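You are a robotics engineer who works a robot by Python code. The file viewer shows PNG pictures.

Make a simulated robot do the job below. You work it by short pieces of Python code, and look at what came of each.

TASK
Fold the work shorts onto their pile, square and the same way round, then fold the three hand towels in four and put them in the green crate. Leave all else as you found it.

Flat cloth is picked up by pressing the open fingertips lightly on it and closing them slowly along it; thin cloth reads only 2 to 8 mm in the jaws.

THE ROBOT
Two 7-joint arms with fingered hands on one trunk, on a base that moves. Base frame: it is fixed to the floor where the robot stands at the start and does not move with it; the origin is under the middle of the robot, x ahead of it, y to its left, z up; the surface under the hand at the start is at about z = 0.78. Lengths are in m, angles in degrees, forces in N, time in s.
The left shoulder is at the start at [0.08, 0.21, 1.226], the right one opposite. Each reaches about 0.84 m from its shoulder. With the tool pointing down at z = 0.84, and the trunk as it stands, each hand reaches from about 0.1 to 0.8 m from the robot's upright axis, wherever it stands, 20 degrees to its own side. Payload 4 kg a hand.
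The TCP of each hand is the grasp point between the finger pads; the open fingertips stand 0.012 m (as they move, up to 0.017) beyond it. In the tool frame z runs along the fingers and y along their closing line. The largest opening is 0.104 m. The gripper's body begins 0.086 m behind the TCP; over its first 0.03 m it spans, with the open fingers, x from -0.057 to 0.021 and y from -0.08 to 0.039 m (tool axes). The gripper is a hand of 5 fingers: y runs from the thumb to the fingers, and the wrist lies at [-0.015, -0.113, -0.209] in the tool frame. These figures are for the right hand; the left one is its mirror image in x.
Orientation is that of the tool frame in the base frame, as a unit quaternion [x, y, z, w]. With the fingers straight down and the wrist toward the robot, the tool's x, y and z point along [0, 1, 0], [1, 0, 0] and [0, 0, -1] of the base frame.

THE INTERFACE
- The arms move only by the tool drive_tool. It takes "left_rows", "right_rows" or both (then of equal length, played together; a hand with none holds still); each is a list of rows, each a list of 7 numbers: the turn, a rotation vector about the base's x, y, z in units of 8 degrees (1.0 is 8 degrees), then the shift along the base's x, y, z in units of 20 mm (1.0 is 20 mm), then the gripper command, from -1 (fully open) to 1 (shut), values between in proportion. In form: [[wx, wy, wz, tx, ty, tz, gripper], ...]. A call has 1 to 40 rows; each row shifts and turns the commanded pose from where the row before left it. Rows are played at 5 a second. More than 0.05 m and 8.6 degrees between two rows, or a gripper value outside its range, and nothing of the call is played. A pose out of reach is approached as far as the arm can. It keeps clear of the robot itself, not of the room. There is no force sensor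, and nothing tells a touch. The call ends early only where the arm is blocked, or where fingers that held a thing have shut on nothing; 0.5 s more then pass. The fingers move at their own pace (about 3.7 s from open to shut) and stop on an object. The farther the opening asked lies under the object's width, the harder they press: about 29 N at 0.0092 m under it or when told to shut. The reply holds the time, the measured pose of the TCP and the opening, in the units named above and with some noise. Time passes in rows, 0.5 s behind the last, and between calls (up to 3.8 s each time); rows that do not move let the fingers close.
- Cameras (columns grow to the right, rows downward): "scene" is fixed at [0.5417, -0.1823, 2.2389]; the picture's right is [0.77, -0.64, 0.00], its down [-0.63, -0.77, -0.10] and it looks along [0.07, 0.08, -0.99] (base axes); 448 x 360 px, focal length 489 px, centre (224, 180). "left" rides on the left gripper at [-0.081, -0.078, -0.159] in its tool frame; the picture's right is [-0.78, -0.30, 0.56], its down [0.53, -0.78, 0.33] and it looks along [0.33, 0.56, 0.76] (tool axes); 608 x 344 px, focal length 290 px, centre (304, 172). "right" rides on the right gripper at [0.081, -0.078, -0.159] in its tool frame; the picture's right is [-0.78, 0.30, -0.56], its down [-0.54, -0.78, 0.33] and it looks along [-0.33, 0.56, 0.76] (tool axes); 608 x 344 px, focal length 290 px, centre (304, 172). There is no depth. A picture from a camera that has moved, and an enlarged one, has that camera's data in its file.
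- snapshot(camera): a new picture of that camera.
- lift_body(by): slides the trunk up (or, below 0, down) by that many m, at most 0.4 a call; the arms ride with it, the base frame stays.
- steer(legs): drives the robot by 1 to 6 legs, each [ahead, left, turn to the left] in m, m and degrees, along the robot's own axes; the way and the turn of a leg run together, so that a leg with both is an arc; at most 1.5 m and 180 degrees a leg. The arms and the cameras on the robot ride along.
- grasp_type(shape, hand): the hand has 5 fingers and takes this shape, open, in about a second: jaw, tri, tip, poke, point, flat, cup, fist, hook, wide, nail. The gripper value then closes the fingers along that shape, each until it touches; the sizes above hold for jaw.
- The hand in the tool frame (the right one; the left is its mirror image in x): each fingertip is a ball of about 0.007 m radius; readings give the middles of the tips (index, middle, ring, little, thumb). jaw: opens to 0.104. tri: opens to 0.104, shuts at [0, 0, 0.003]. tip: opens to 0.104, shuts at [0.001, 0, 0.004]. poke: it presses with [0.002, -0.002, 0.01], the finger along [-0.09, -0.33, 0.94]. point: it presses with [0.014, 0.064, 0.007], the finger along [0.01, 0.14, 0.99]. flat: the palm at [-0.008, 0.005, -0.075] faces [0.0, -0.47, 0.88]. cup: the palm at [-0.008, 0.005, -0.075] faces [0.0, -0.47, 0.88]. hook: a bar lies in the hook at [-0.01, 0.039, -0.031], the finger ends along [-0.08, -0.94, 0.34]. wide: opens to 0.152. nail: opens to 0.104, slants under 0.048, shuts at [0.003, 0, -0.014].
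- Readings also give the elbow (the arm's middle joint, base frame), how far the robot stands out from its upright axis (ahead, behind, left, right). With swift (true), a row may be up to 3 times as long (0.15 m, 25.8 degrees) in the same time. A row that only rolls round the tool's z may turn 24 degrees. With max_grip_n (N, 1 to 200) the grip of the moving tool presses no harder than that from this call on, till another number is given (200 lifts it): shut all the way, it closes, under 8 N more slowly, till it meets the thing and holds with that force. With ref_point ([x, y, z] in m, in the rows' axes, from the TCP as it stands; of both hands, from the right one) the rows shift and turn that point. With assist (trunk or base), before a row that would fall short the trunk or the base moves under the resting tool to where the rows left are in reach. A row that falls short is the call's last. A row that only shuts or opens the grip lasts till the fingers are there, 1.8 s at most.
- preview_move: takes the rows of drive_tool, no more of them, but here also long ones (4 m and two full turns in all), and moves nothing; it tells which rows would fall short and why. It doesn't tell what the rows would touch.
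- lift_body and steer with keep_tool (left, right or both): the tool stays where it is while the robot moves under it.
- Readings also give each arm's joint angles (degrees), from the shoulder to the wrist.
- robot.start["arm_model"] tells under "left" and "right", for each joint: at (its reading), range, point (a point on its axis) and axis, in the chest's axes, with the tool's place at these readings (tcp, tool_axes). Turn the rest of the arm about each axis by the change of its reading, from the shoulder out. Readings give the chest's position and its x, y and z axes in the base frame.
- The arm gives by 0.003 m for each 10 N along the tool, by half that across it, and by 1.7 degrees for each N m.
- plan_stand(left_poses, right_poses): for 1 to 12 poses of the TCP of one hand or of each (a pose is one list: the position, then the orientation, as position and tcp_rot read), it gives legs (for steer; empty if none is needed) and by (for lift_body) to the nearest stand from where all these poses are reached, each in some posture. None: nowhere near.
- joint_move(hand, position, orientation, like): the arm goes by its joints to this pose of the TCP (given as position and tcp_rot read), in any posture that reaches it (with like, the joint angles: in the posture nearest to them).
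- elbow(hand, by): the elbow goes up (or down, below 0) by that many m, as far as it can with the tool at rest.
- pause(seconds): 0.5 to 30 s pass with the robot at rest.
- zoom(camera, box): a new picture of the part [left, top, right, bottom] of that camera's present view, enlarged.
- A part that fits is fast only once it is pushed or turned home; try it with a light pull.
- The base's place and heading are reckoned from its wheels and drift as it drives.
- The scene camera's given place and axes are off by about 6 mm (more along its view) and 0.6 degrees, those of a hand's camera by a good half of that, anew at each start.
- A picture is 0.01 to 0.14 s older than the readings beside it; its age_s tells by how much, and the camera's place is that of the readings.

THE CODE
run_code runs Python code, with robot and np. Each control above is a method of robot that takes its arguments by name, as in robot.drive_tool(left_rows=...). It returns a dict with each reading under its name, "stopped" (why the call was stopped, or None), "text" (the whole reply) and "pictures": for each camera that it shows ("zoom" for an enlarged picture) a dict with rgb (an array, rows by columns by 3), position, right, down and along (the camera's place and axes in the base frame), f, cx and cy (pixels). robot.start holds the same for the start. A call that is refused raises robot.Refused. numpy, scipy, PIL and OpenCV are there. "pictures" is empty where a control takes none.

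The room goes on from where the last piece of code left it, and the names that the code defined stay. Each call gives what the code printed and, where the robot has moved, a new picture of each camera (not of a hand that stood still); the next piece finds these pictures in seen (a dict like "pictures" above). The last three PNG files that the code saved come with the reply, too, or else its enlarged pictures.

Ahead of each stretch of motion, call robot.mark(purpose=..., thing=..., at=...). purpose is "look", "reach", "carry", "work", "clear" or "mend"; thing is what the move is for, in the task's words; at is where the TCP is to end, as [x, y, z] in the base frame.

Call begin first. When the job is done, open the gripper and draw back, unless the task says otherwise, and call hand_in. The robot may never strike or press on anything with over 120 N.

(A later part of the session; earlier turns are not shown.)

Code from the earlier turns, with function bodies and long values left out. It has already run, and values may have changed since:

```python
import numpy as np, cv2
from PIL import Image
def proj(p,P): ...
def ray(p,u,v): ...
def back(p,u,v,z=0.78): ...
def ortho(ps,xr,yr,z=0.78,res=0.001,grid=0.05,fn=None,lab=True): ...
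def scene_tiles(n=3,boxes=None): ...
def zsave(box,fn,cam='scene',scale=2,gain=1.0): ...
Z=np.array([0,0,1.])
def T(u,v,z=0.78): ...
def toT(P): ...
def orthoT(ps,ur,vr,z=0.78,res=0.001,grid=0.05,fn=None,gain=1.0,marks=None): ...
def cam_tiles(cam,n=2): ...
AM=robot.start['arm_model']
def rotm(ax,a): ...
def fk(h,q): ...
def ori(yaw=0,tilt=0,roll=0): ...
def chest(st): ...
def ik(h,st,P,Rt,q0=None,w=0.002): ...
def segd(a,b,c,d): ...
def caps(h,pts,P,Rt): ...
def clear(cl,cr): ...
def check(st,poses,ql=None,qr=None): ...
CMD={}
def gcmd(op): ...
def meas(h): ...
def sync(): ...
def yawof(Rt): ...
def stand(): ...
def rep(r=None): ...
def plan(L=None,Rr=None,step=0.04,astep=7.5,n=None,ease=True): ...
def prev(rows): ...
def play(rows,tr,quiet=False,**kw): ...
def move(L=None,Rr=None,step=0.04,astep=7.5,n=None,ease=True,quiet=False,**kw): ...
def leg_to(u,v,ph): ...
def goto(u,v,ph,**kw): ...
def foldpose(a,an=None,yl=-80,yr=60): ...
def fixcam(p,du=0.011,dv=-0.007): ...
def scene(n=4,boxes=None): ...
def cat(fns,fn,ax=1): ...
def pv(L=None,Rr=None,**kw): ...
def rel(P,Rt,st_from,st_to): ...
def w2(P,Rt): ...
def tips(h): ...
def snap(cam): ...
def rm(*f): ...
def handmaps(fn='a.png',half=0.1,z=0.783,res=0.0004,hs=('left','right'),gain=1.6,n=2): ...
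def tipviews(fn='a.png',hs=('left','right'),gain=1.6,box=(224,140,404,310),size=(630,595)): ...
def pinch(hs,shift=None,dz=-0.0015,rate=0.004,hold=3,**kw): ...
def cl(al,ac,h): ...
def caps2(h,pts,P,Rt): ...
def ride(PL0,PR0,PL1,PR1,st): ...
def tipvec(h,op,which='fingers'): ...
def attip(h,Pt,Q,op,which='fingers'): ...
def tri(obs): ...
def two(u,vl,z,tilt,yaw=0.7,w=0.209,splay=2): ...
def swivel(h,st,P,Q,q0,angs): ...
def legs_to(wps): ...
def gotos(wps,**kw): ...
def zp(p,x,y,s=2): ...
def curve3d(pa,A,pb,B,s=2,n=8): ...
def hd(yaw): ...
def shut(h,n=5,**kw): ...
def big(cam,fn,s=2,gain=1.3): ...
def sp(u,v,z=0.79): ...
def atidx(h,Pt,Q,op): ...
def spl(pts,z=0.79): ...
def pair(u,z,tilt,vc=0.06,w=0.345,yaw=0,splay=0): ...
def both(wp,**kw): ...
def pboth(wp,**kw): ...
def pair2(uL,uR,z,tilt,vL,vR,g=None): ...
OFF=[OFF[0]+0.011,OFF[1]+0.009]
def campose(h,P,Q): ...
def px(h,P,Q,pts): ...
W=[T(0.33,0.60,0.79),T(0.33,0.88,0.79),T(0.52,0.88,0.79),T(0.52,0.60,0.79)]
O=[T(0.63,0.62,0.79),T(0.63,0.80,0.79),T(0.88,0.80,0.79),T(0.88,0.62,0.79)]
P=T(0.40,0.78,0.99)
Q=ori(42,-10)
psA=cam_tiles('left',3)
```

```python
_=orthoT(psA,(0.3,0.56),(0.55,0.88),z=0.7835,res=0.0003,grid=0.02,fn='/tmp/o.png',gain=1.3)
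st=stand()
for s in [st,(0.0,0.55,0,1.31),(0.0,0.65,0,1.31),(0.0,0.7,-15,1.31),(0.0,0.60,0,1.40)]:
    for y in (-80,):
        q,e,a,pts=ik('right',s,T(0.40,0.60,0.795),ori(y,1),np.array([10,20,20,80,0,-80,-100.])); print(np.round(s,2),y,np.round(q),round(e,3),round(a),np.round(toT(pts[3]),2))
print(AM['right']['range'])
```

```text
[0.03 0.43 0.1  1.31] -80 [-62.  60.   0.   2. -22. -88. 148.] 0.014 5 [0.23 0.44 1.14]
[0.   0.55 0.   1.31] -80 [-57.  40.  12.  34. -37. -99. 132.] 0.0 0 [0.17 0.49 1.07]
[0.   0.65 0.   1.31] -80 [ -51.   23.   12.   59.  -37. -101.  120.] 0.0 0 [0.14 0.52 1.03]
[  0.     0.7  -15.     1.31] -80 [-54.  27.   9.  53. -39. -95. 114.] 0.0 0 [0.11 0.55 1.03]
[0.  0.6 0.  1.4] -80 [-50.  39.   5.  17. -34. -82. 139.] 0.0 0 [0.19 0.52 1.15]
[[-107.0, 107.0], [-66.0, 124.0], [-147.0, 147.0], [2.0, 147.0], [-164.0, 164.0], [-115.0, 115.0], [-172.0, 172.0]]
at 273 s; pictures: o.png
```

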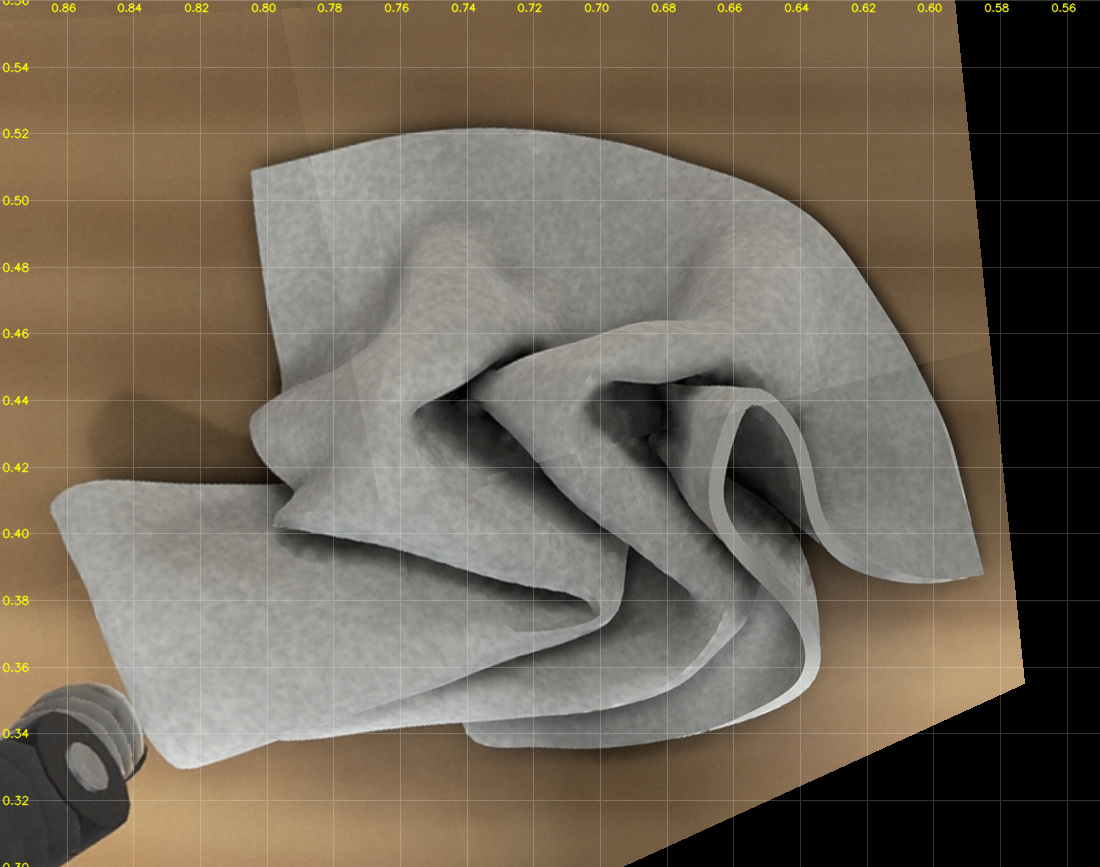

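```python
QA=ori(25,1); opA=0.032
Fi=T(0.507,0.780,0.7905)   # index tip
PA=atidx('left',Fi,QA,opA); print(np.round(toT(PA),4))
robot.mark(purpose='reach',thing='white hand towel (corner)',at=PA.tolist())
r=move([(PA+Z*0.09-hd(25)*0.012,ori(30,-3),gcmd(opA)),(PA+Z*0.02,QA,gcmd(opA))],None,step=[0.04,0.03])
print(np.round(tips('left'),4))
psB=cam_tiles('left',2)
_=orthoT(psB,(0.40,0.56),(0.70,0.88),z=0.7835,res=0.0002,grid=0.02,fn='/tmp/o.png',gain=1.3,marks=list(tips('left')))
pB=big('left','/tmp/z.png',gain=1.2)
```

```text
[0.4836 0.7757 0.7941]
t=274.6 stopped=None stand=[0.033 0.432 0.1   1.31 ]
  left T [0.4832 0.7752 0.8137] err [-0.4 -0.5 -0.4] yaw 25 z [ 0.01  0.01 -1.  ] open 0.033 q [14, -1, 6, 89, -4, -51, 7] elb [0.09 0.64 1.01]
  right T [0.3914 0.1868 1.0504] err [ 0.6 -0.1 -0.3] yaw 0 z [-0.  0. -1.] open 0.0371 q [32, 5, -14, 138, 12, -106, -10] elb [0.12 0.22 1.01]
[[0.5058 0.7793 0.8107]
 [0.4992 0.7954 0.8101]
 [0.4921 0.8094 0.8142]
 [0.4876 0.8248 0.8264]
 [0.4616 0.7651 0.8106]]
at 275 s; pictures: scene, left, o.png, z.png
```

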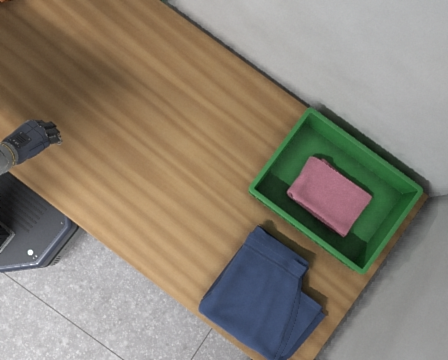

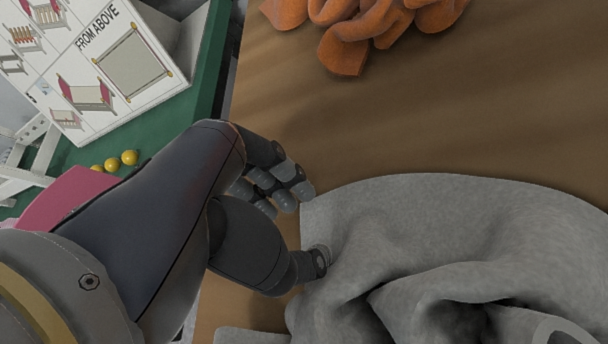

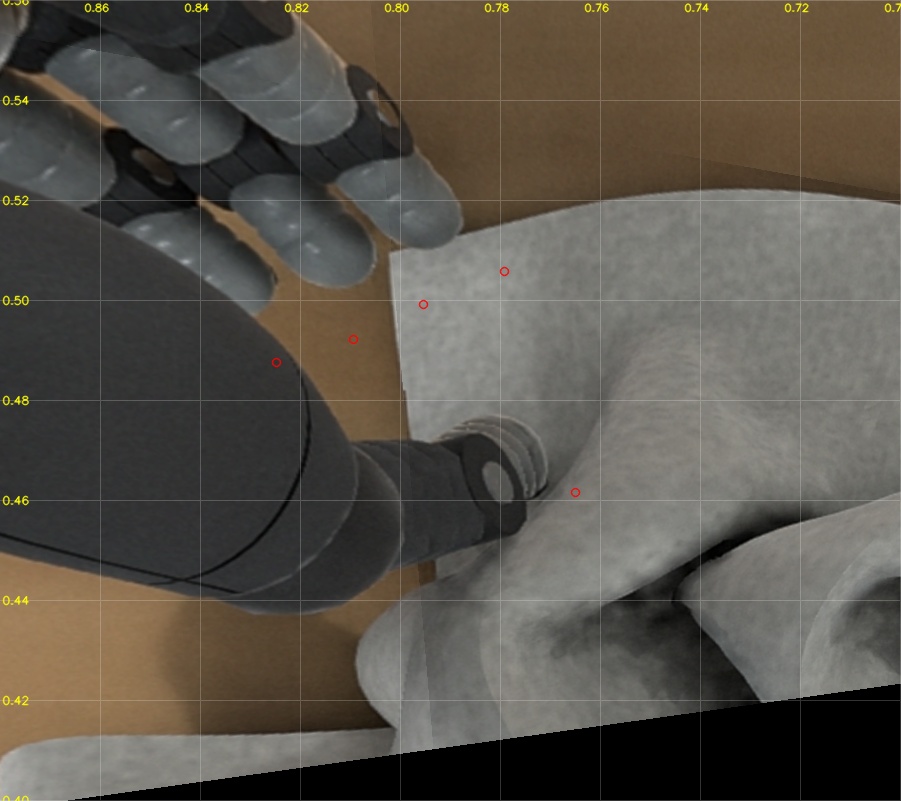

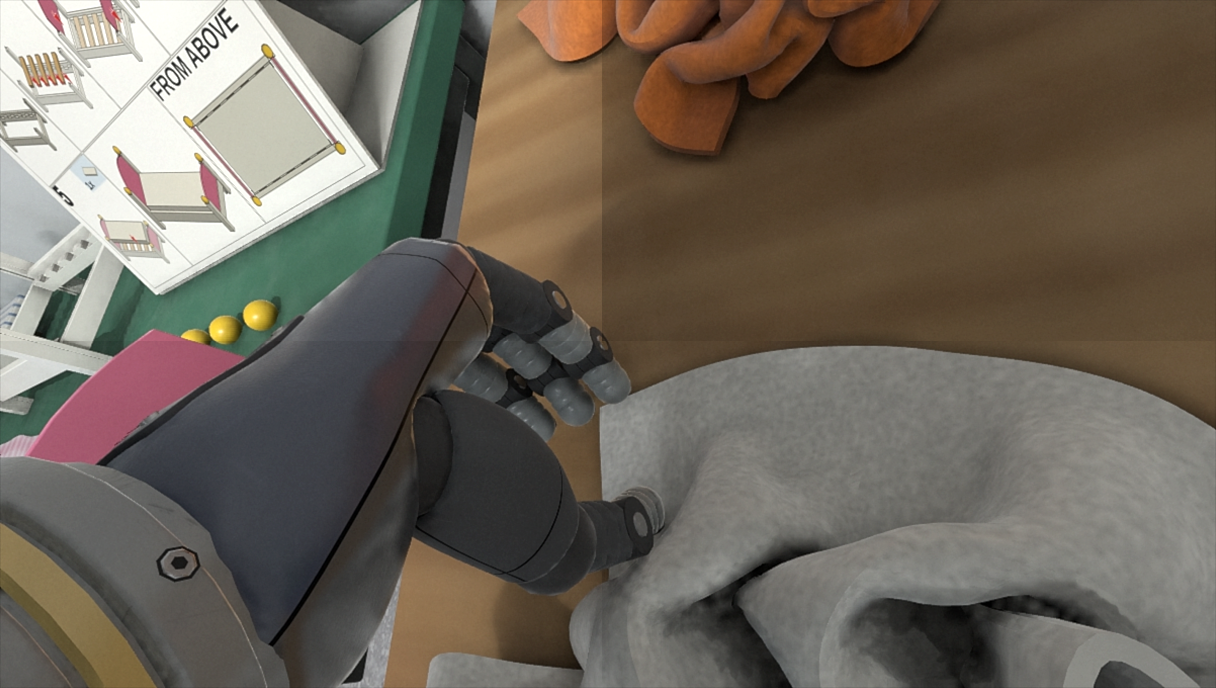

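```python
QA=ori(19,1)
PA=atidx('left',T(0.510,0.781,0.7905),QA,opA); PA[2]=0.7945
robot.mark(purpose='reach',thing='white hand towel (pinch its corner)',at=PA.tolist())
r=move([(PA+Z*0.008,QA,None),(PA,QA,None)],None,n=4,quiet=True)
print(np.round(tips('left'),4))
r=pinch(['left'],dz=-0.003,shift={'left':-0.005},rate=0.0035,max_grip_n=20)
print(np.round(tips('left'),4))
p=zsave([240,140,400,310],'/tmp/z.png',cam='left',gain=1.3)
```

```text
[[0.5095 0.7803 0.7921]
 [0.5044 0.797  0.7914]
 [0.4987 0.8116 0.7954]
 [0.4956 0.8273 0.8077]
 [0.4641 0.7704 0.7917]]
t=279.4 stopped=None stand=[0.033 0.432 0.1   1.31 ]
  left T [0.483  0.777  0.7932] err [ 1.5 -0.5  1.7] yaw 19 z [ 0.03  0.01 -1.  ] open 0.0099 q [15, -1, 7, 85, 3, -46, -5] elb [0.09 0.64 1.01]
  right T [0.391  0.1867 1.0504] err [ 0.2 -0.3 -0.3] yaw 0 z [ 0.  0. -1.] open 0.0371 q [32, 5, -14, 138, 12, -106, -10] elb [0.12 0.22 1.01]
[[0.4966 0.7744 0.7905]
 [0.492  0.792  0.791 ]
 [0.4819 0.805  0.7931]
 [0.4777 0.8205 0.8055]
 [0.4798 0.7749 0.7932]]
at 279 s; pictures: scene, left, z.png
```

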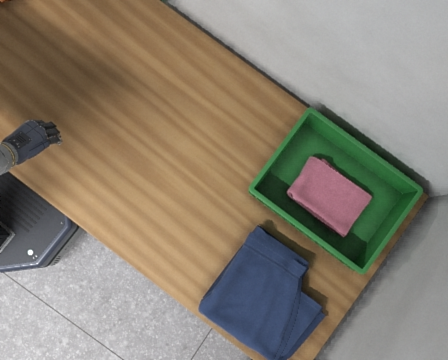

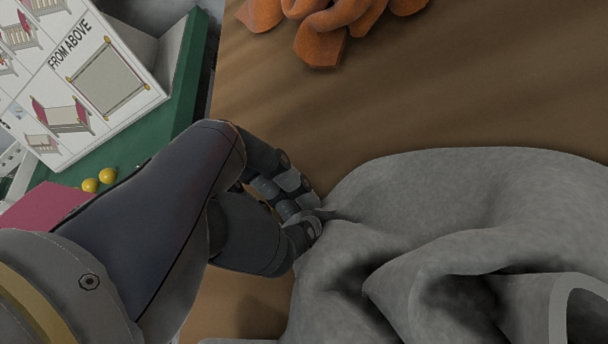

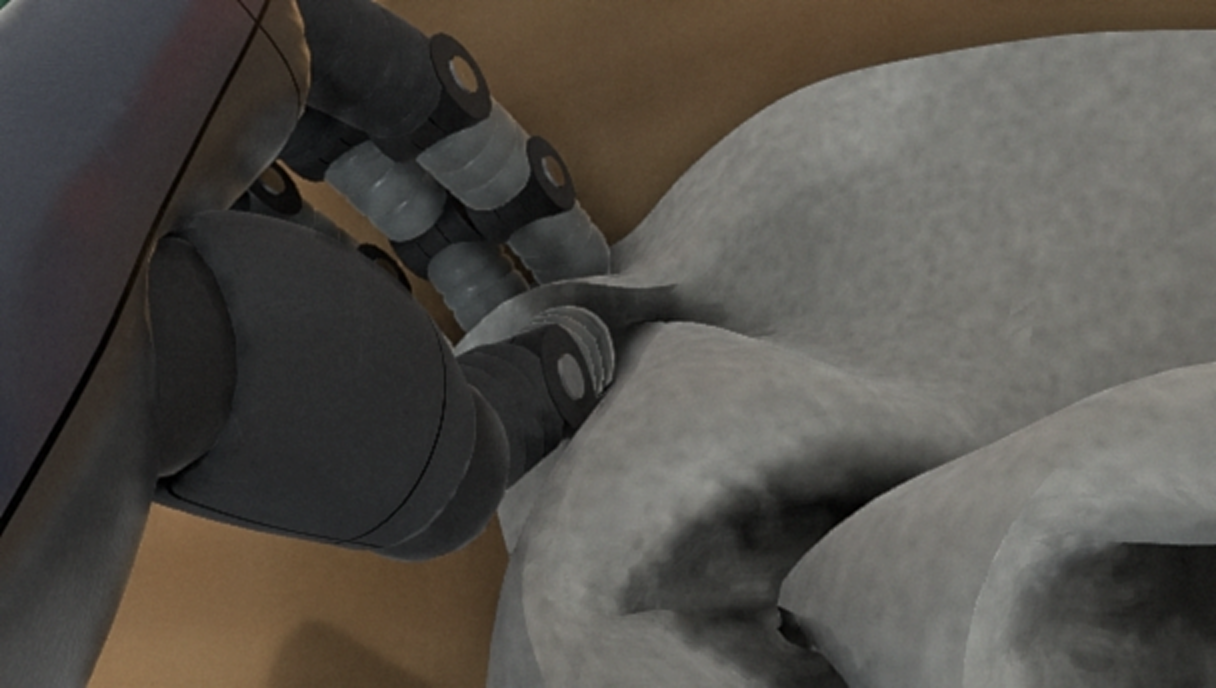

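```python
wp=[(T(0.483,0.772,0.86),ori(17,2),None),(T(0.51,0.70,1.03),ori(8,10),None),(T(0.60,0.60,1.21),ori(0,25),None)]
r=pv(wp,None)
assert 'every row' in r['text']
robot.mark(purpose='carry',thing='white hand towel (lift by its corner to open it)',at=wp[-1][0].tolist())
r=move(wp,None,step=[0.02,0.035,0.035])
pB=big('left','/tmp/z.png',gain=1.2)
```

```text
15 rows: every row is in reach
t=283.6 stopped=None stand=[0.033 0.432 0.1   1.31 ]
  left T [0.6007 0.5992 1.2088] err [ 0.7 -0.8 -1.2] yaw -0 z [ 0.42 -0.   -0.91] open 0.0051 q [-2, 42, -5, 112, -3, -92, 6] elb [0.3  0.64 1.07]
  right T [0.3912 0.1866 1.0504] err [ 0.4 -0.3 -0.3] yaw 0 z [-0.  0. -1.] open 0.0371 q [32, 5, -14, 138, 13, -106, -10] elb [0.12 0.22 1.01]
at 284 s; pictures: scene, left, z.png
```

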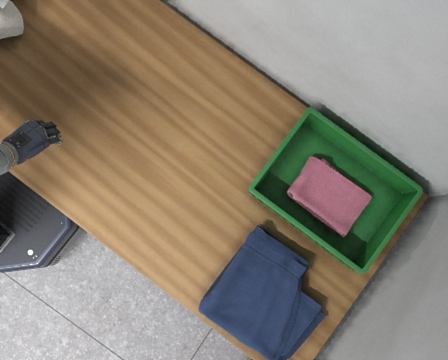

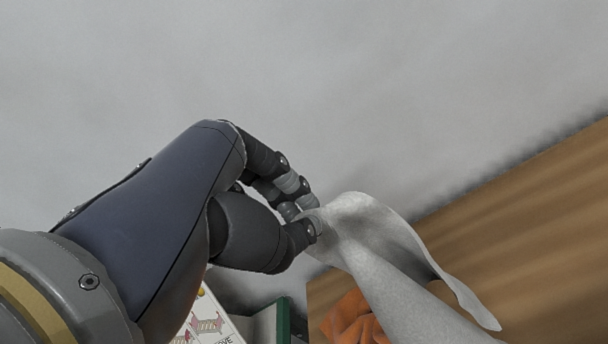

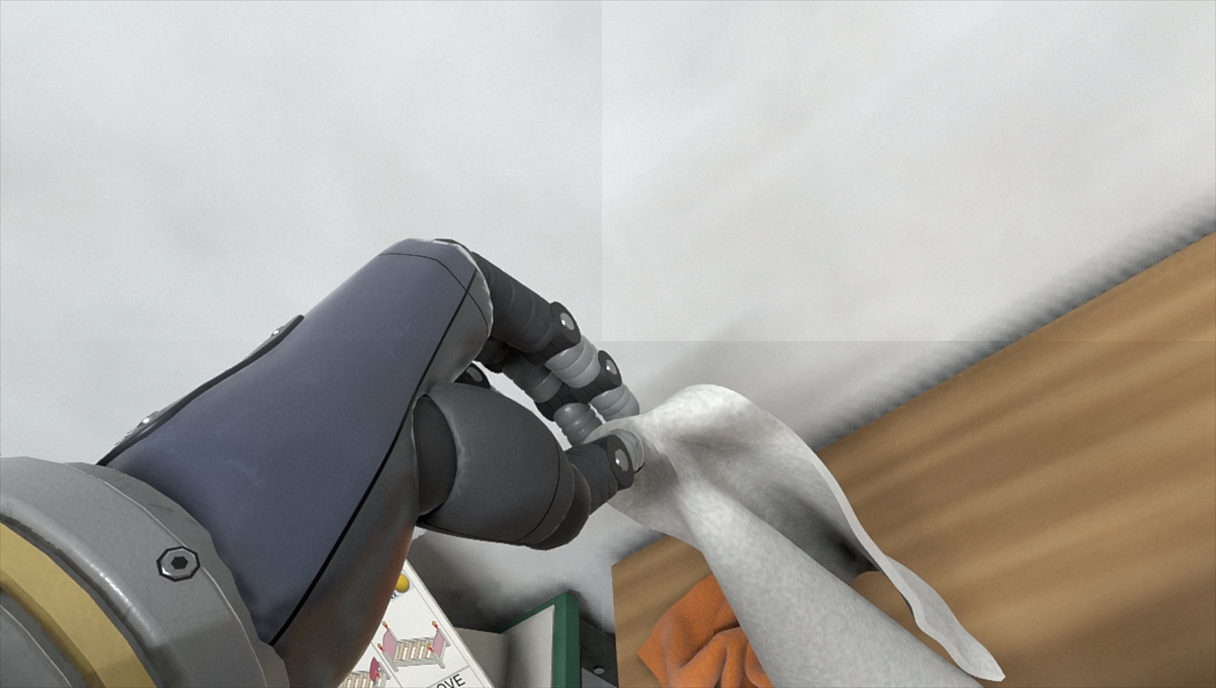

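```python
robot.mark(purpose='carry',thing='white hand towel to the clear middle of the table',at=T(0.59,0.24,1.21).tolist())
r=goto(0.015,0.07,0)
S=scene(); ps=S
pz=zsave([0,0,150,150],'/tmp/z.png',gain=1.1)
pB=big('left','/tmp/z2.png',gain=1.2)
```

```text
leg [-0.018 -0.362 -0.1  ]
t=286.8 stopped=None stand=[0.016 0.077 0.4   1.31 ]
  left T [0.5831 0.2433 1.2089] err [0. 0. 0.] yaw 0 z [ 0.42 -0.   -0.91] open 0.0051 q [-2, 42, -5, 112, -3, -92, 6] elb [0.28 0.29 1.07]
  right T [ 0.3753 -0.1696  1.0501] err [0. 0. 0.] yaw 0 z [-0.  0. -1.] open 0.0371 q [33, 5, -14, 138, 13, -106, -10] elb [ 0.1  -0.14  1.01]
at 288 s; pictures: scene, right, left, z.png, z2.png
```

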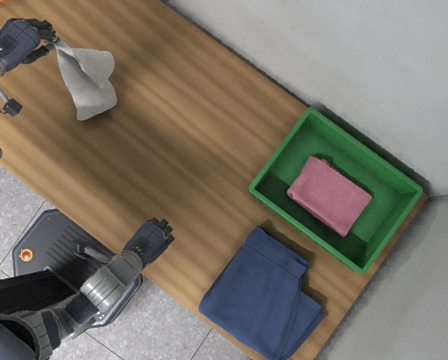

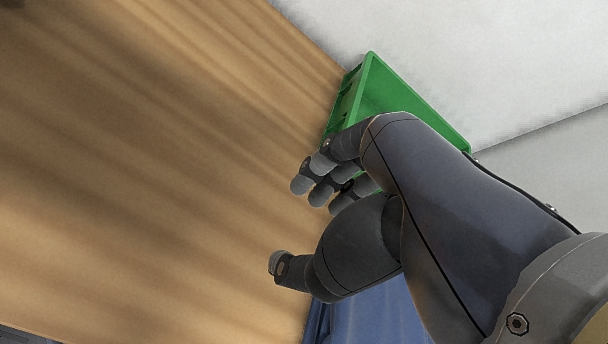

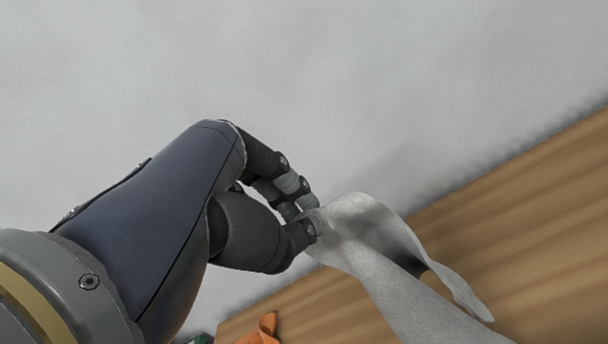

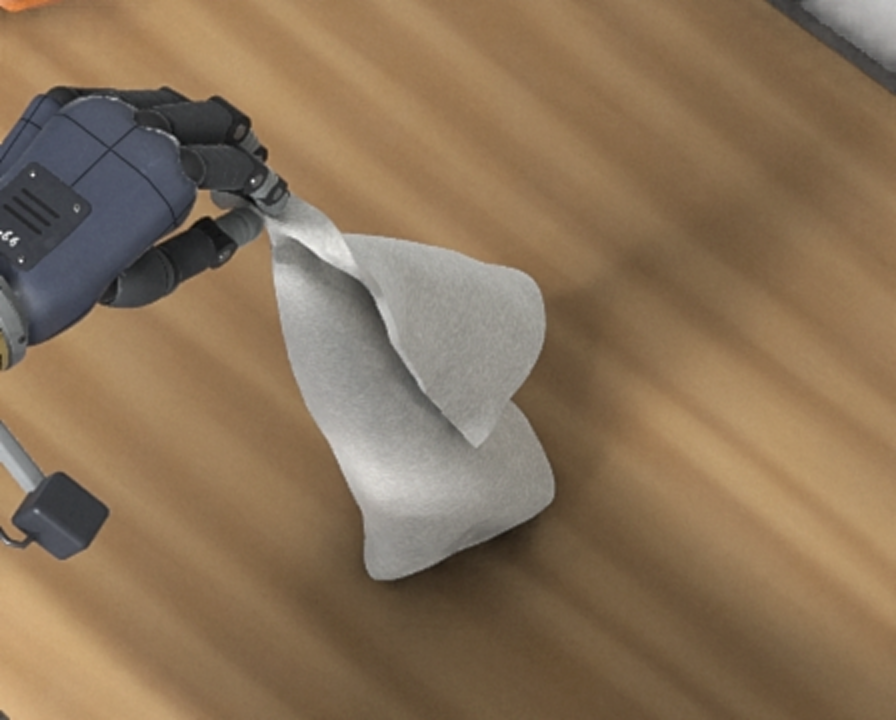

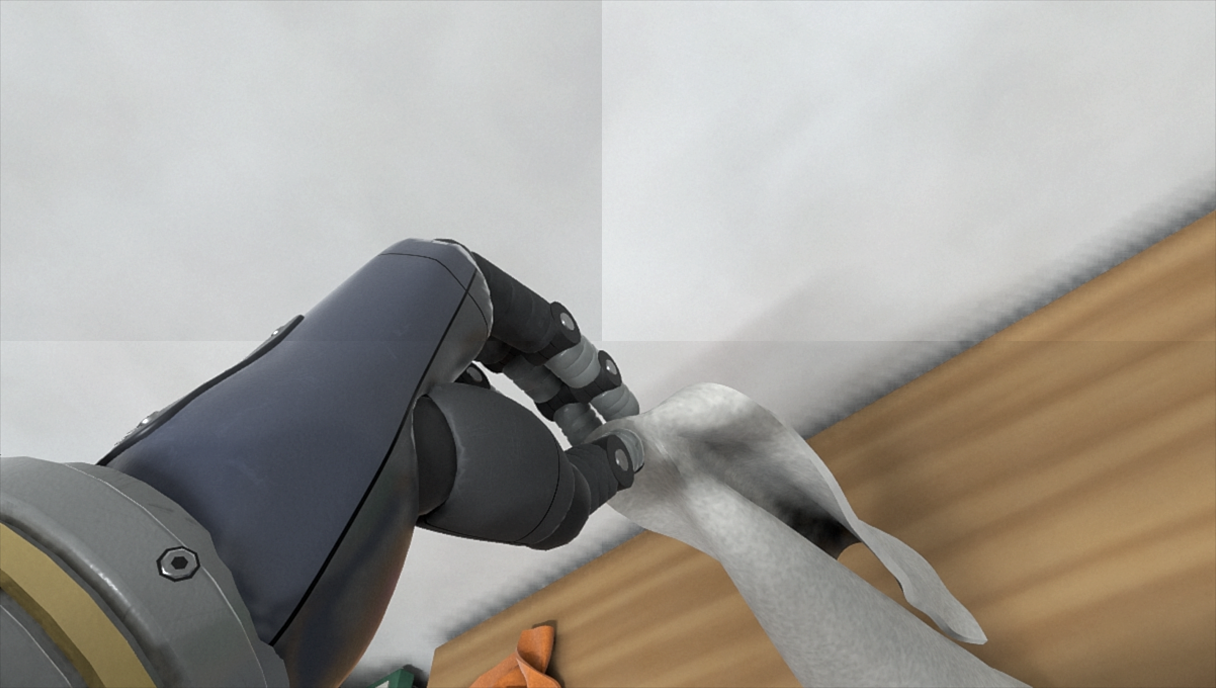

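```python
def markshot(box,fn,cam='scene',pts=None,gain=1.2,off=True):
    p=robot.zoom(camera=cam,box=box)['pictures']['zoom']
    if cam=='scene' and off: p=fixcam(p,*OFF)
    im=cv2.resize(np.clip(p['rgb']*float(gain),0,255).astype(np.uint8),None,fx=2,fy=2,interpolation=cv2.INTER_CUBIC)
    if pts is None: pts=list(tips('left'))+list(tips('right'))
    for t in pts:
        uv,zc=proj(p,T(*t)[None]); 
        if zc[0]>0 and abs(uv).max()<5000: cv2.circle(im,(int(uv[0,0]*2),int(uv[0,1]*2)),max(3,int(0.007*p['f']*2/zc[0])),(255,0,0),1,cv2.LINE_AA)
    Image.fromarray(im).save(fn); return p
print(OFF)
pz=markshot([30,15,130,115],'/tmp/z.png')
pz2=markshot([130,200,200,270],'/tmp/z2.png')
pl=markshot([400,230,560,344],'/tmp/z3.png',cam='left')
```

```text
[0.013999999999999999, 0.003999999999999999]
at 293 s; pictures: z.png, z2.png, z3.png
```

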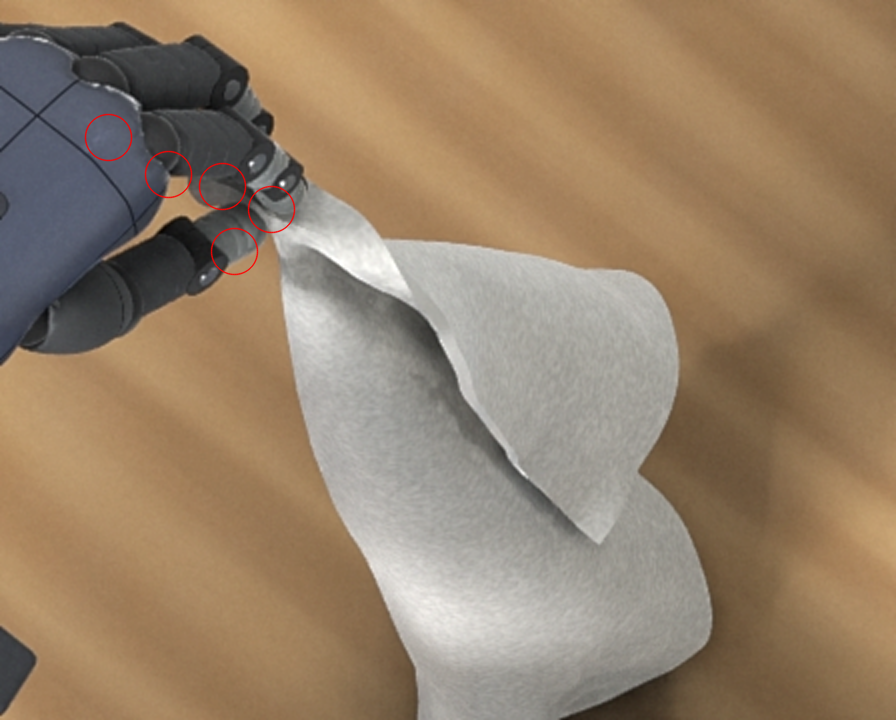

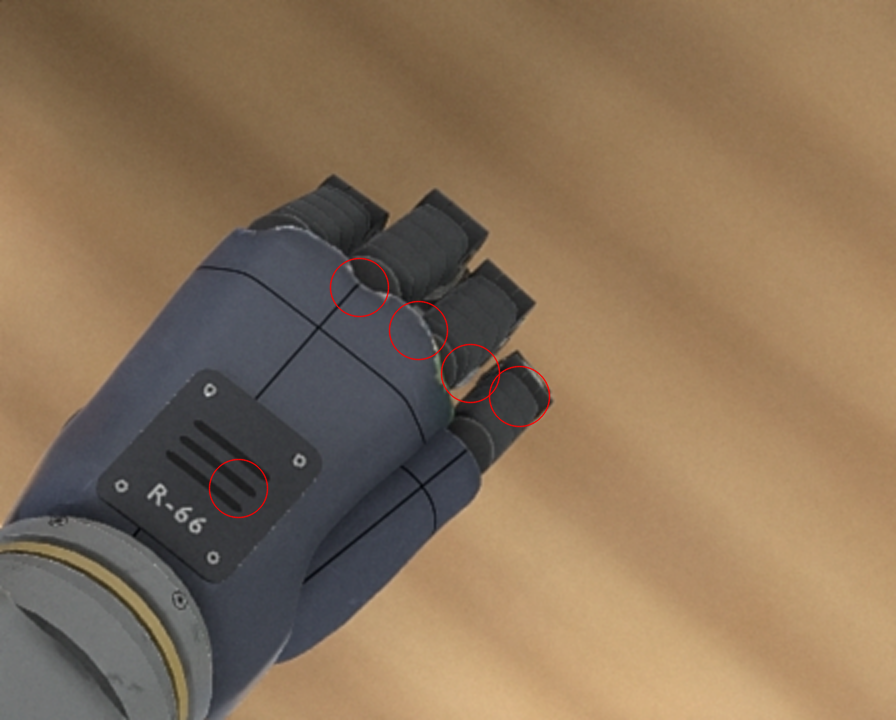

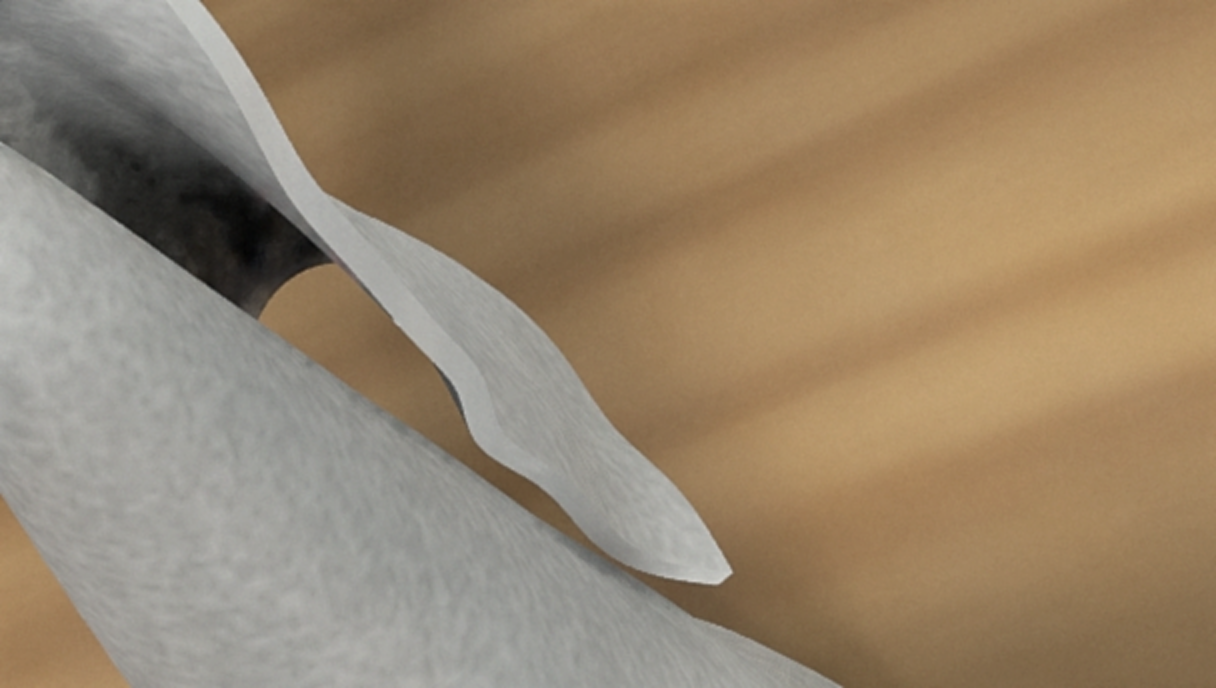

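```python
OFF=[0.005,0.004]
pz=markshot([30,15,130,115],'/tmp/z.png')
print(tri([(pz,600/2,543/2),(pl,731/2,574/2)]))
```

```text
(array([0.58951563, 0.18680568, 0.97132582]), [0.0013, 0.0013])
at 294 s; pictures: z.png
```

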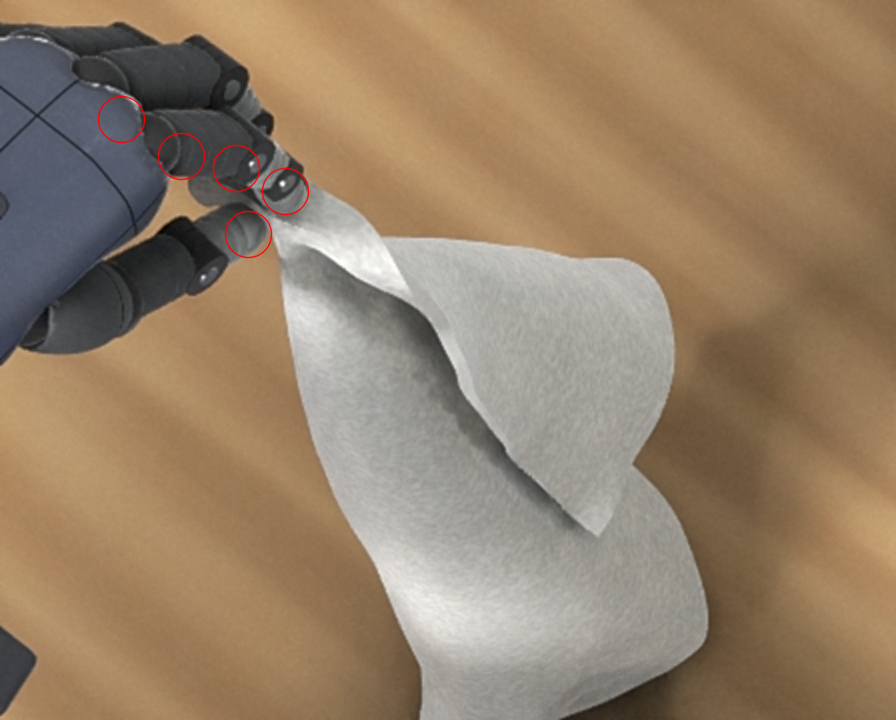

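```python
pl=markshot([400,230,560,344],'/tmp/z3.png',cam='left'); pz=markshot([30,15,130,115],'/tmp/z.png')
st=stand()
B=T(0.59,0.187,0.97)
PLh,QLh=CMD['left']
ql=np.array([-2,42,-5,112,-3,-92,6.]); qr=np.array([33,5,-14,138,13,-106,-10.])
for yw,ro in [(-50,80),(-45,70)]:
    Q=ori(yw,0,ro); print(yw,ro,np.round(toT(Q[:,2]),2))
    seq=[(T(0.43,-0.07,1.03),ori(yw/3,0,ro/3)),(T(0.49,0.04,1.0),ori(yw*2/3,0,ro*2/3)),(B-Q[:,2]*0.07,Q),(B+Q[:,2]*0.02,Q)]
    check(st,[(PLh,QLh,a,b) for a,b in seq],ql,qr)
```

```text
-50 80 [ 0.75  0.63 -0.17]
L [ -2.  42.  -5. 112.  -3. -92.   5.] 0.000 0 elb [0.28 0.29 1.07] | R [ 26.  -2. -23. 130.  11. -85.  26.] 0.000 0 elb [ 0.07 -0.13  1.01] clr 0.203
L [ -2.  42.  -5. 112.  -3. -92.   5.] 0.000 0 elb [0.28 0.29 1.07] | R [ 26. -12. -42. 113.  -9. -43.  66.] 0.000 0 elb [ 0.02 -0.11  1.02] clr 0.176
L [ -2.  42.  -5. 112.  -3. -92.   5.] 0.000 0 elb [0.28 0.29 1.07] | R [ 74. -42. -72.  79. -11.  14.  54.] 0.000 0 elb [0.02 0.06 1.09] clr 0.106
L [ -2.  42.  -5. 112.  -3. -92.   5.] 0.000 0 elb [0.28 0.29 1.07] | R [ 98. -48. -84.  56. -17.  22.  50.] 0.000 0 elb [0.1  0.09 1.11] clr 0.065
-45 70 [ 0.66  0.66 -0.34]
L [ -2.  42.  -5. 112.  -3. -92.   5.] 0.000 0 elb [0.28 0.29 1.07] | R [ 24.   0. -23. 129.   9. -87.  26.] 0.000 0 elb [ 0.08 -0.13  1.01] clr 0.196
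L [ -2.  42.  -5. 112.  -3. -92.   5.] 0.000 0 elb [0.28 0.29 1.07] | R [ 17.  -6. -36. 114.  -8. -53.  66.] 0.000 0 elb [ 0.05 -0.13  1.01] clr 0.160
L [ -2.  42.  -5. 112.  -3. -92.   5.] 0.000 0 elb [0.28 0.29 1.07] | R [ -2.   8. -46.  88. -58. -46. 146.] 0.000 0 elb [ 0.12 -0.15  1.01] clr 0.115
L [ -2.  42.  -5. 112.  -3. -92.   5.] 0.000 0 elb [0.28 0.29 1.07] | R [-16.  26. -44.  64. -56. -49. 162.] 0.000 0 elb [ 0.21 -0.11  1.03] clr 0.089
at 294 s; pictures: z3.png, z.png
```

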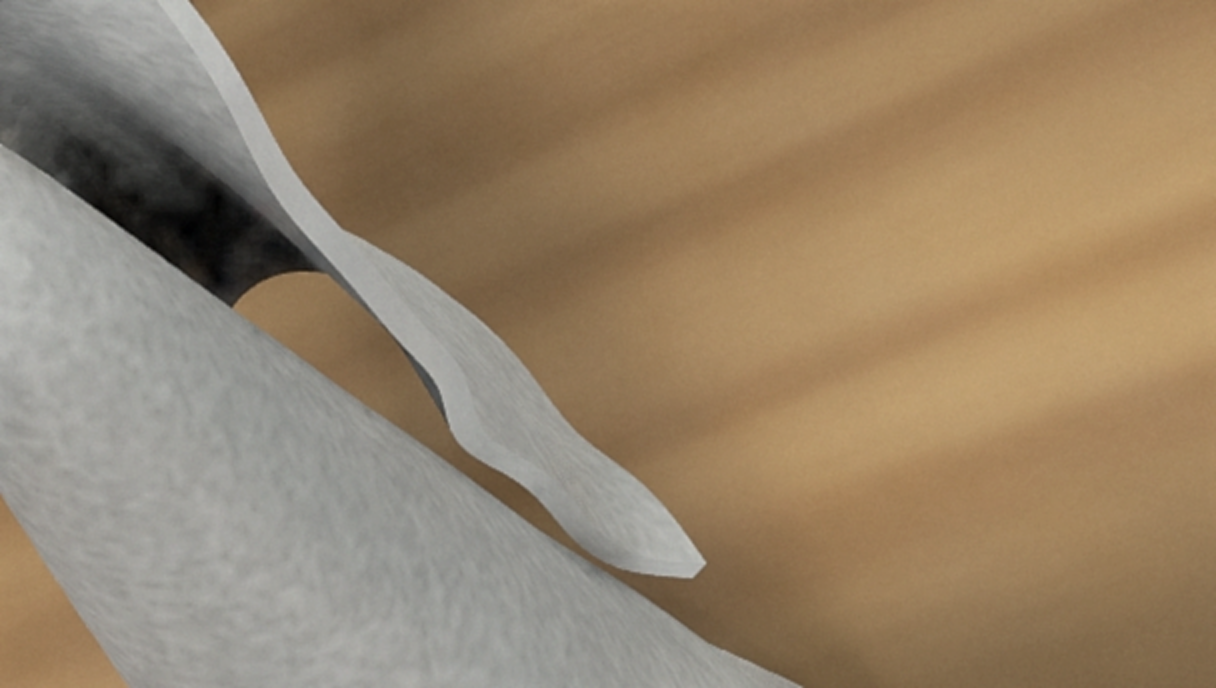

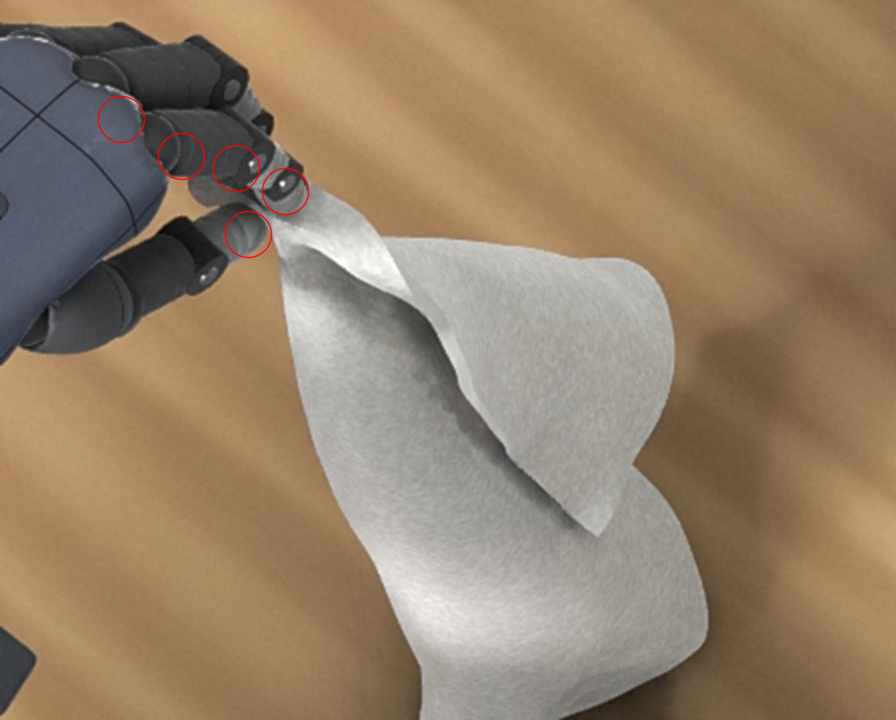

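```python
B,_=tri([(pz,598/2,535/2),(pl,706/2,563/2)]); print(B,_)
dB=T(*B)-PLh
for (lu,lv,lz,ly,lt) in [(0.60,0.16,1.23,45,20),(0.60,0.14,1.25,50,25),(0.56,0.14,1.25,55,25)]:
    PL_=T(lu,lv,lz); QL_=ori(ly,lt); Bn=PL_+rotm(Z,np.radians(ly))@dB
    print('B',np.round(toT(Bn),3))
    for yw,ro in [(ly-55,75),(ly-50,65)]:
        Q=ori(yw,0,ro); print(yw,ro,np.round(toT(Q[:,2]),2))
        seq=[(T(0.48,-0.10,1.03),ori(yw/2,0,ro/2)),(Bn-Q[:,2]*0.07,Q),(Bn+Q[:,2]*0.02,Q)]
        check(st,[(PL_,QL_,a,b) for a,b in seq],ql,qr)
```

```text
[0.59148843 0.1890144  0.97262976] [0.0016, 0.0016]
B [0.644 0.128 0.994]
-10 75 [ 0.17  0.95 -0.26]
L [ -22.   64.  -19.   75.  -42. -115.   51.] 0.000 0 elb [0.34 0.2  1.16] | R [ 30.  10. -10. 112.  40. -86.   9.] 0.000 0 elb [ 0.12 -0.15  1.01] clr 0.176
L [ -22.   64.  -19.   75.  -42. -115.   51.] 0.000 0 elb [0.34 0.2  1.16] | R [  4.  21.  -7.  70.  72. -41.   7.] 0.000 0 elb [ 0.19 -0.14  1.02] clr 0.162
L [ -22.   64.  -19.   75.  -43. -115.   51.] 0.000 0 elb [0.34 0.2  1.16] | R [ -7.  27.  -9.  59.  77. -27.   4.] 0.000 0 elb [ 0.21 -0.12  1.03] clr 0.121
-5 65 [ 0.08  0.9  -0.42]
L [ -22.   64.  -19.   75.  -42. -115.   51.] 0.000 0 elb [0.34 0.2  1.16] | R [ 28.  12. -11. 112.  36. -89.   8.] 0.000 0 elb [ 0.13 -0.16  1.01] clr 0.165
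L [ -22.   64.  -19.   75.  -42. -115.   51.] 0.000 0 elb [0.34 0.2  1.16] | R [  4.  27.  -8.  71.  58. -49.  15.] 0.000 0 elb [ 0.22 -0.14  1.03] clr 0.146
L [ -22.   64.  -19.   75.  -43. -115.   51.] 0.000 0 elb [0.34 0.2  1.16] | R [ -6.  30. -10.  61.  59. -35.  15.] 0.000 0 elb [ 0.23 -0.12  1.04] clr 0.097
B [0.647 0.112 1.014]
-5 75 [ 0.08  0.96 -0.26]
L [ -28.   67.  -18.   68.  -52. -115.   54.] 0.000 0 elb [0.33 0.17 1.18] | R [ 29.  11.  -9. 110.  42. -88.   7.] 0.000 0 elb [ 0.13 -0.15  1.01] clr 0.151
L [ -28.   67.  -17.   68.  -52. -115.   54.] 0.000 0 elb [0.33 0.17 1.18] | R [  5.  27.  -3.  67.  73. -51.   5.] 0.000 0 elb [ 0.21 -0.14  1.03] clr 0.162
L [ -28.   67.  -17.   68.  -52. -115.   54.] 0.000 0 elb [0.33 0.17 1.18] | R [ -6.  29.  -5.  59.  75. -38.   4.] 0.000 0 elb [ 0.22 -0.12  1.04] clr 0.121
0 65 [ 0.    0.91 -0.42]
L [ -28.   67.  -18.   68.  -52. -115.   54.] 0.000 0 elb [0.33 0.17 1.18] | R [ 28.  13. -10. 111.  38. -90.   6.] 0.000 0 elb [ 0.14 -0.16  1.01] clr 0.140
L [ -28.   67.  -17.   68.  -52. -115.   54.] 0.000 0 elb [0.33 0.17 1.18] | R [  5.  33.  -4.  67.  62. -58.  10.] 0.000 0 elb [ 0.24 -0.15  1.05] clr 0.133
L [ -28.   67.  -17.   68.  -52. -115.   54.] 0.000 0 elb [0.33 0.17 1.18] | R [ -5.  33.  -6.  60.  62. -45.   9.] 0.000 0 elb [ 0.24 -0.12  1.05] clr 0.097
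B [0.609 0.116 1.014]
0 75 [ 0.    0.97 -0.26]
L [ -39.   64.   -3.   72.  -71. -115.   49.] 0.000 0 elb [0.3  0.13 1.16] | R [ 29.  13.  -8. 109.  43. -89.   5.] 0.000 0 elb [ 0.13 -0.16  1.01] clr 0.132
L [ -39.   64.   -3.   72.  -71. -115.   49.] 0.000 0 elb [0.3  0.12 1.16] | R [  7.  24.  -4.  70.  74. -57.   4.] 0.000 0 elb [ 0.2  -0.15  1.03] clr 0.162
L [ -39.   64.   -3.   72.  -71. -115.   49.] 0.000 0 elb [0.3  0.12 1.16] | R [ -4.  24.  -7.  66.  75. -43.   4.] 0.000 0 elb [ 0.2  -0.13  1.03] clr 0.121
5 65 [-0.08  0.9  -0.42]
L [ -39.   64.   -3.   72.  -71. -115.   49.] 0.000 0 elb [0.3  0.13 1.16] | R [ 28.  14.  -9. 109.  40. -91.   4.] 0.000 0 elb [ 0.14 -0.16  1.02] clr 0.120
L [ -39.   64.   -3.   72.  -71. -115.   49.] 0.000 0 elb [0.3  0.12 1.16] | R [  6.  30.  -5.  71.  64. -63.   8.] 0.000 0 elb [ 0.23 -0.15  1.04] clr 0.133
L [ -39.   64.   -3.   72.  -71. -115.   49.] 0.000 0 elb [0.3  0.12 1.16] | R [ -3.  28.  -8.  66.  63. -50.   8.] 0.000 0 elb [ 0.22 -0.13  1.04] clr 0.097
at 294 s; pictures: none, as the robot has not moved
```

```python
PL_=T(0.60,0.15,1.215); QL_=ori(40,35); Bn=PL_+rotm(Z,np.radians(40))@dB; print(np.round(toT(Bn),3))
Q=ori(-8,0,65)
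Lw=[(T(0.592,0.20,1.212),ori(20,30),None),(PL_,QL_,None)]
Rw=[(T(0.48,-0.11,1.04),ori(-4,0,32),None),(Bn-Q[:,2]*0.085,Q,gcmd(0.04))]
check(st,[(a[0],a[1],b[0],b[1]) for a,b in zip(Lw,Rw)]+[(PL_,QL_,Bn+Q[:,2]*0.02,Q)],ql,qr)
r=pv(Lw,Rw,astep=5)
```

```text
[0.641 0.114 0.979]
L [-13.  43. -16. 104. -34. -93.  30.] 0.000 0 elb [0.28 0.25 1.08] | R [ 28.  14.  -9. 113.  36. -91.   9.] 0.000 0 elb [ 0.14 -0.16  1.01] clr 0.179
L [ -24.   53.  -23.   82.  -54. -104.   52.] 0.000 0 elb [0.3  0.21 1.11] | R [  7.  24.  -8.  75.  58. -49.  15.] 0.000 0 elb [ 0.2  -0.15  1.03] clr 0.103
L [ -24.   53.  -23.   82.  -54. -104.   52.] 0.000 0 elb [0.3  0.21 1.11] | R [ -5.  27. -10.  62.  59. -32.  15.] 0.000 0 elb [ 0.21 -0.12  1.03] clr 0.098
16 rows: every row is in reach
at 294 s; pictures: scene
```

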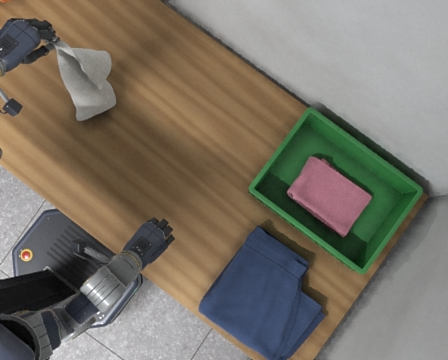

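```python
robot.mark(purpose='reach',thing='white hand towel (second corner)',at=(Bn+Q[:,2]*0.02).tolist())
r=move(Lw,Rw,astep=5)
pz=markshot([60,40,190,170],'/tmp/z.png')
pr=big('right','/tmp/z2.png',gain=1.1)
pl=big('left','/tmp/z3.png',gain=1.2)
```

```text
t=298.1 stopped=None stand=[0.016 0.077 0.4   1.31 ]
  left T [0.5998 0.1514 1.2147] err [-0.2  1.4 -0.3] yaw 40 z [ 0.44  0.37 -0.82] open 0.0048 q [-26, 52, -20, 83, -56, -104, 51] elb [0.3  0.2  1.11]
  right T [0.6303 0.0379 1.0142] err [-0.3  0.4 -0.5] yaw -8 z [ 0.13  0.9  -0.43] open 0.0371 q [10, 23, -11, 76, 58, -49, 16] elb [ 0.19 -0.15  1.03]
at 299 s; pictures: scene, right, left, z.png, z2.png, z3.png
```

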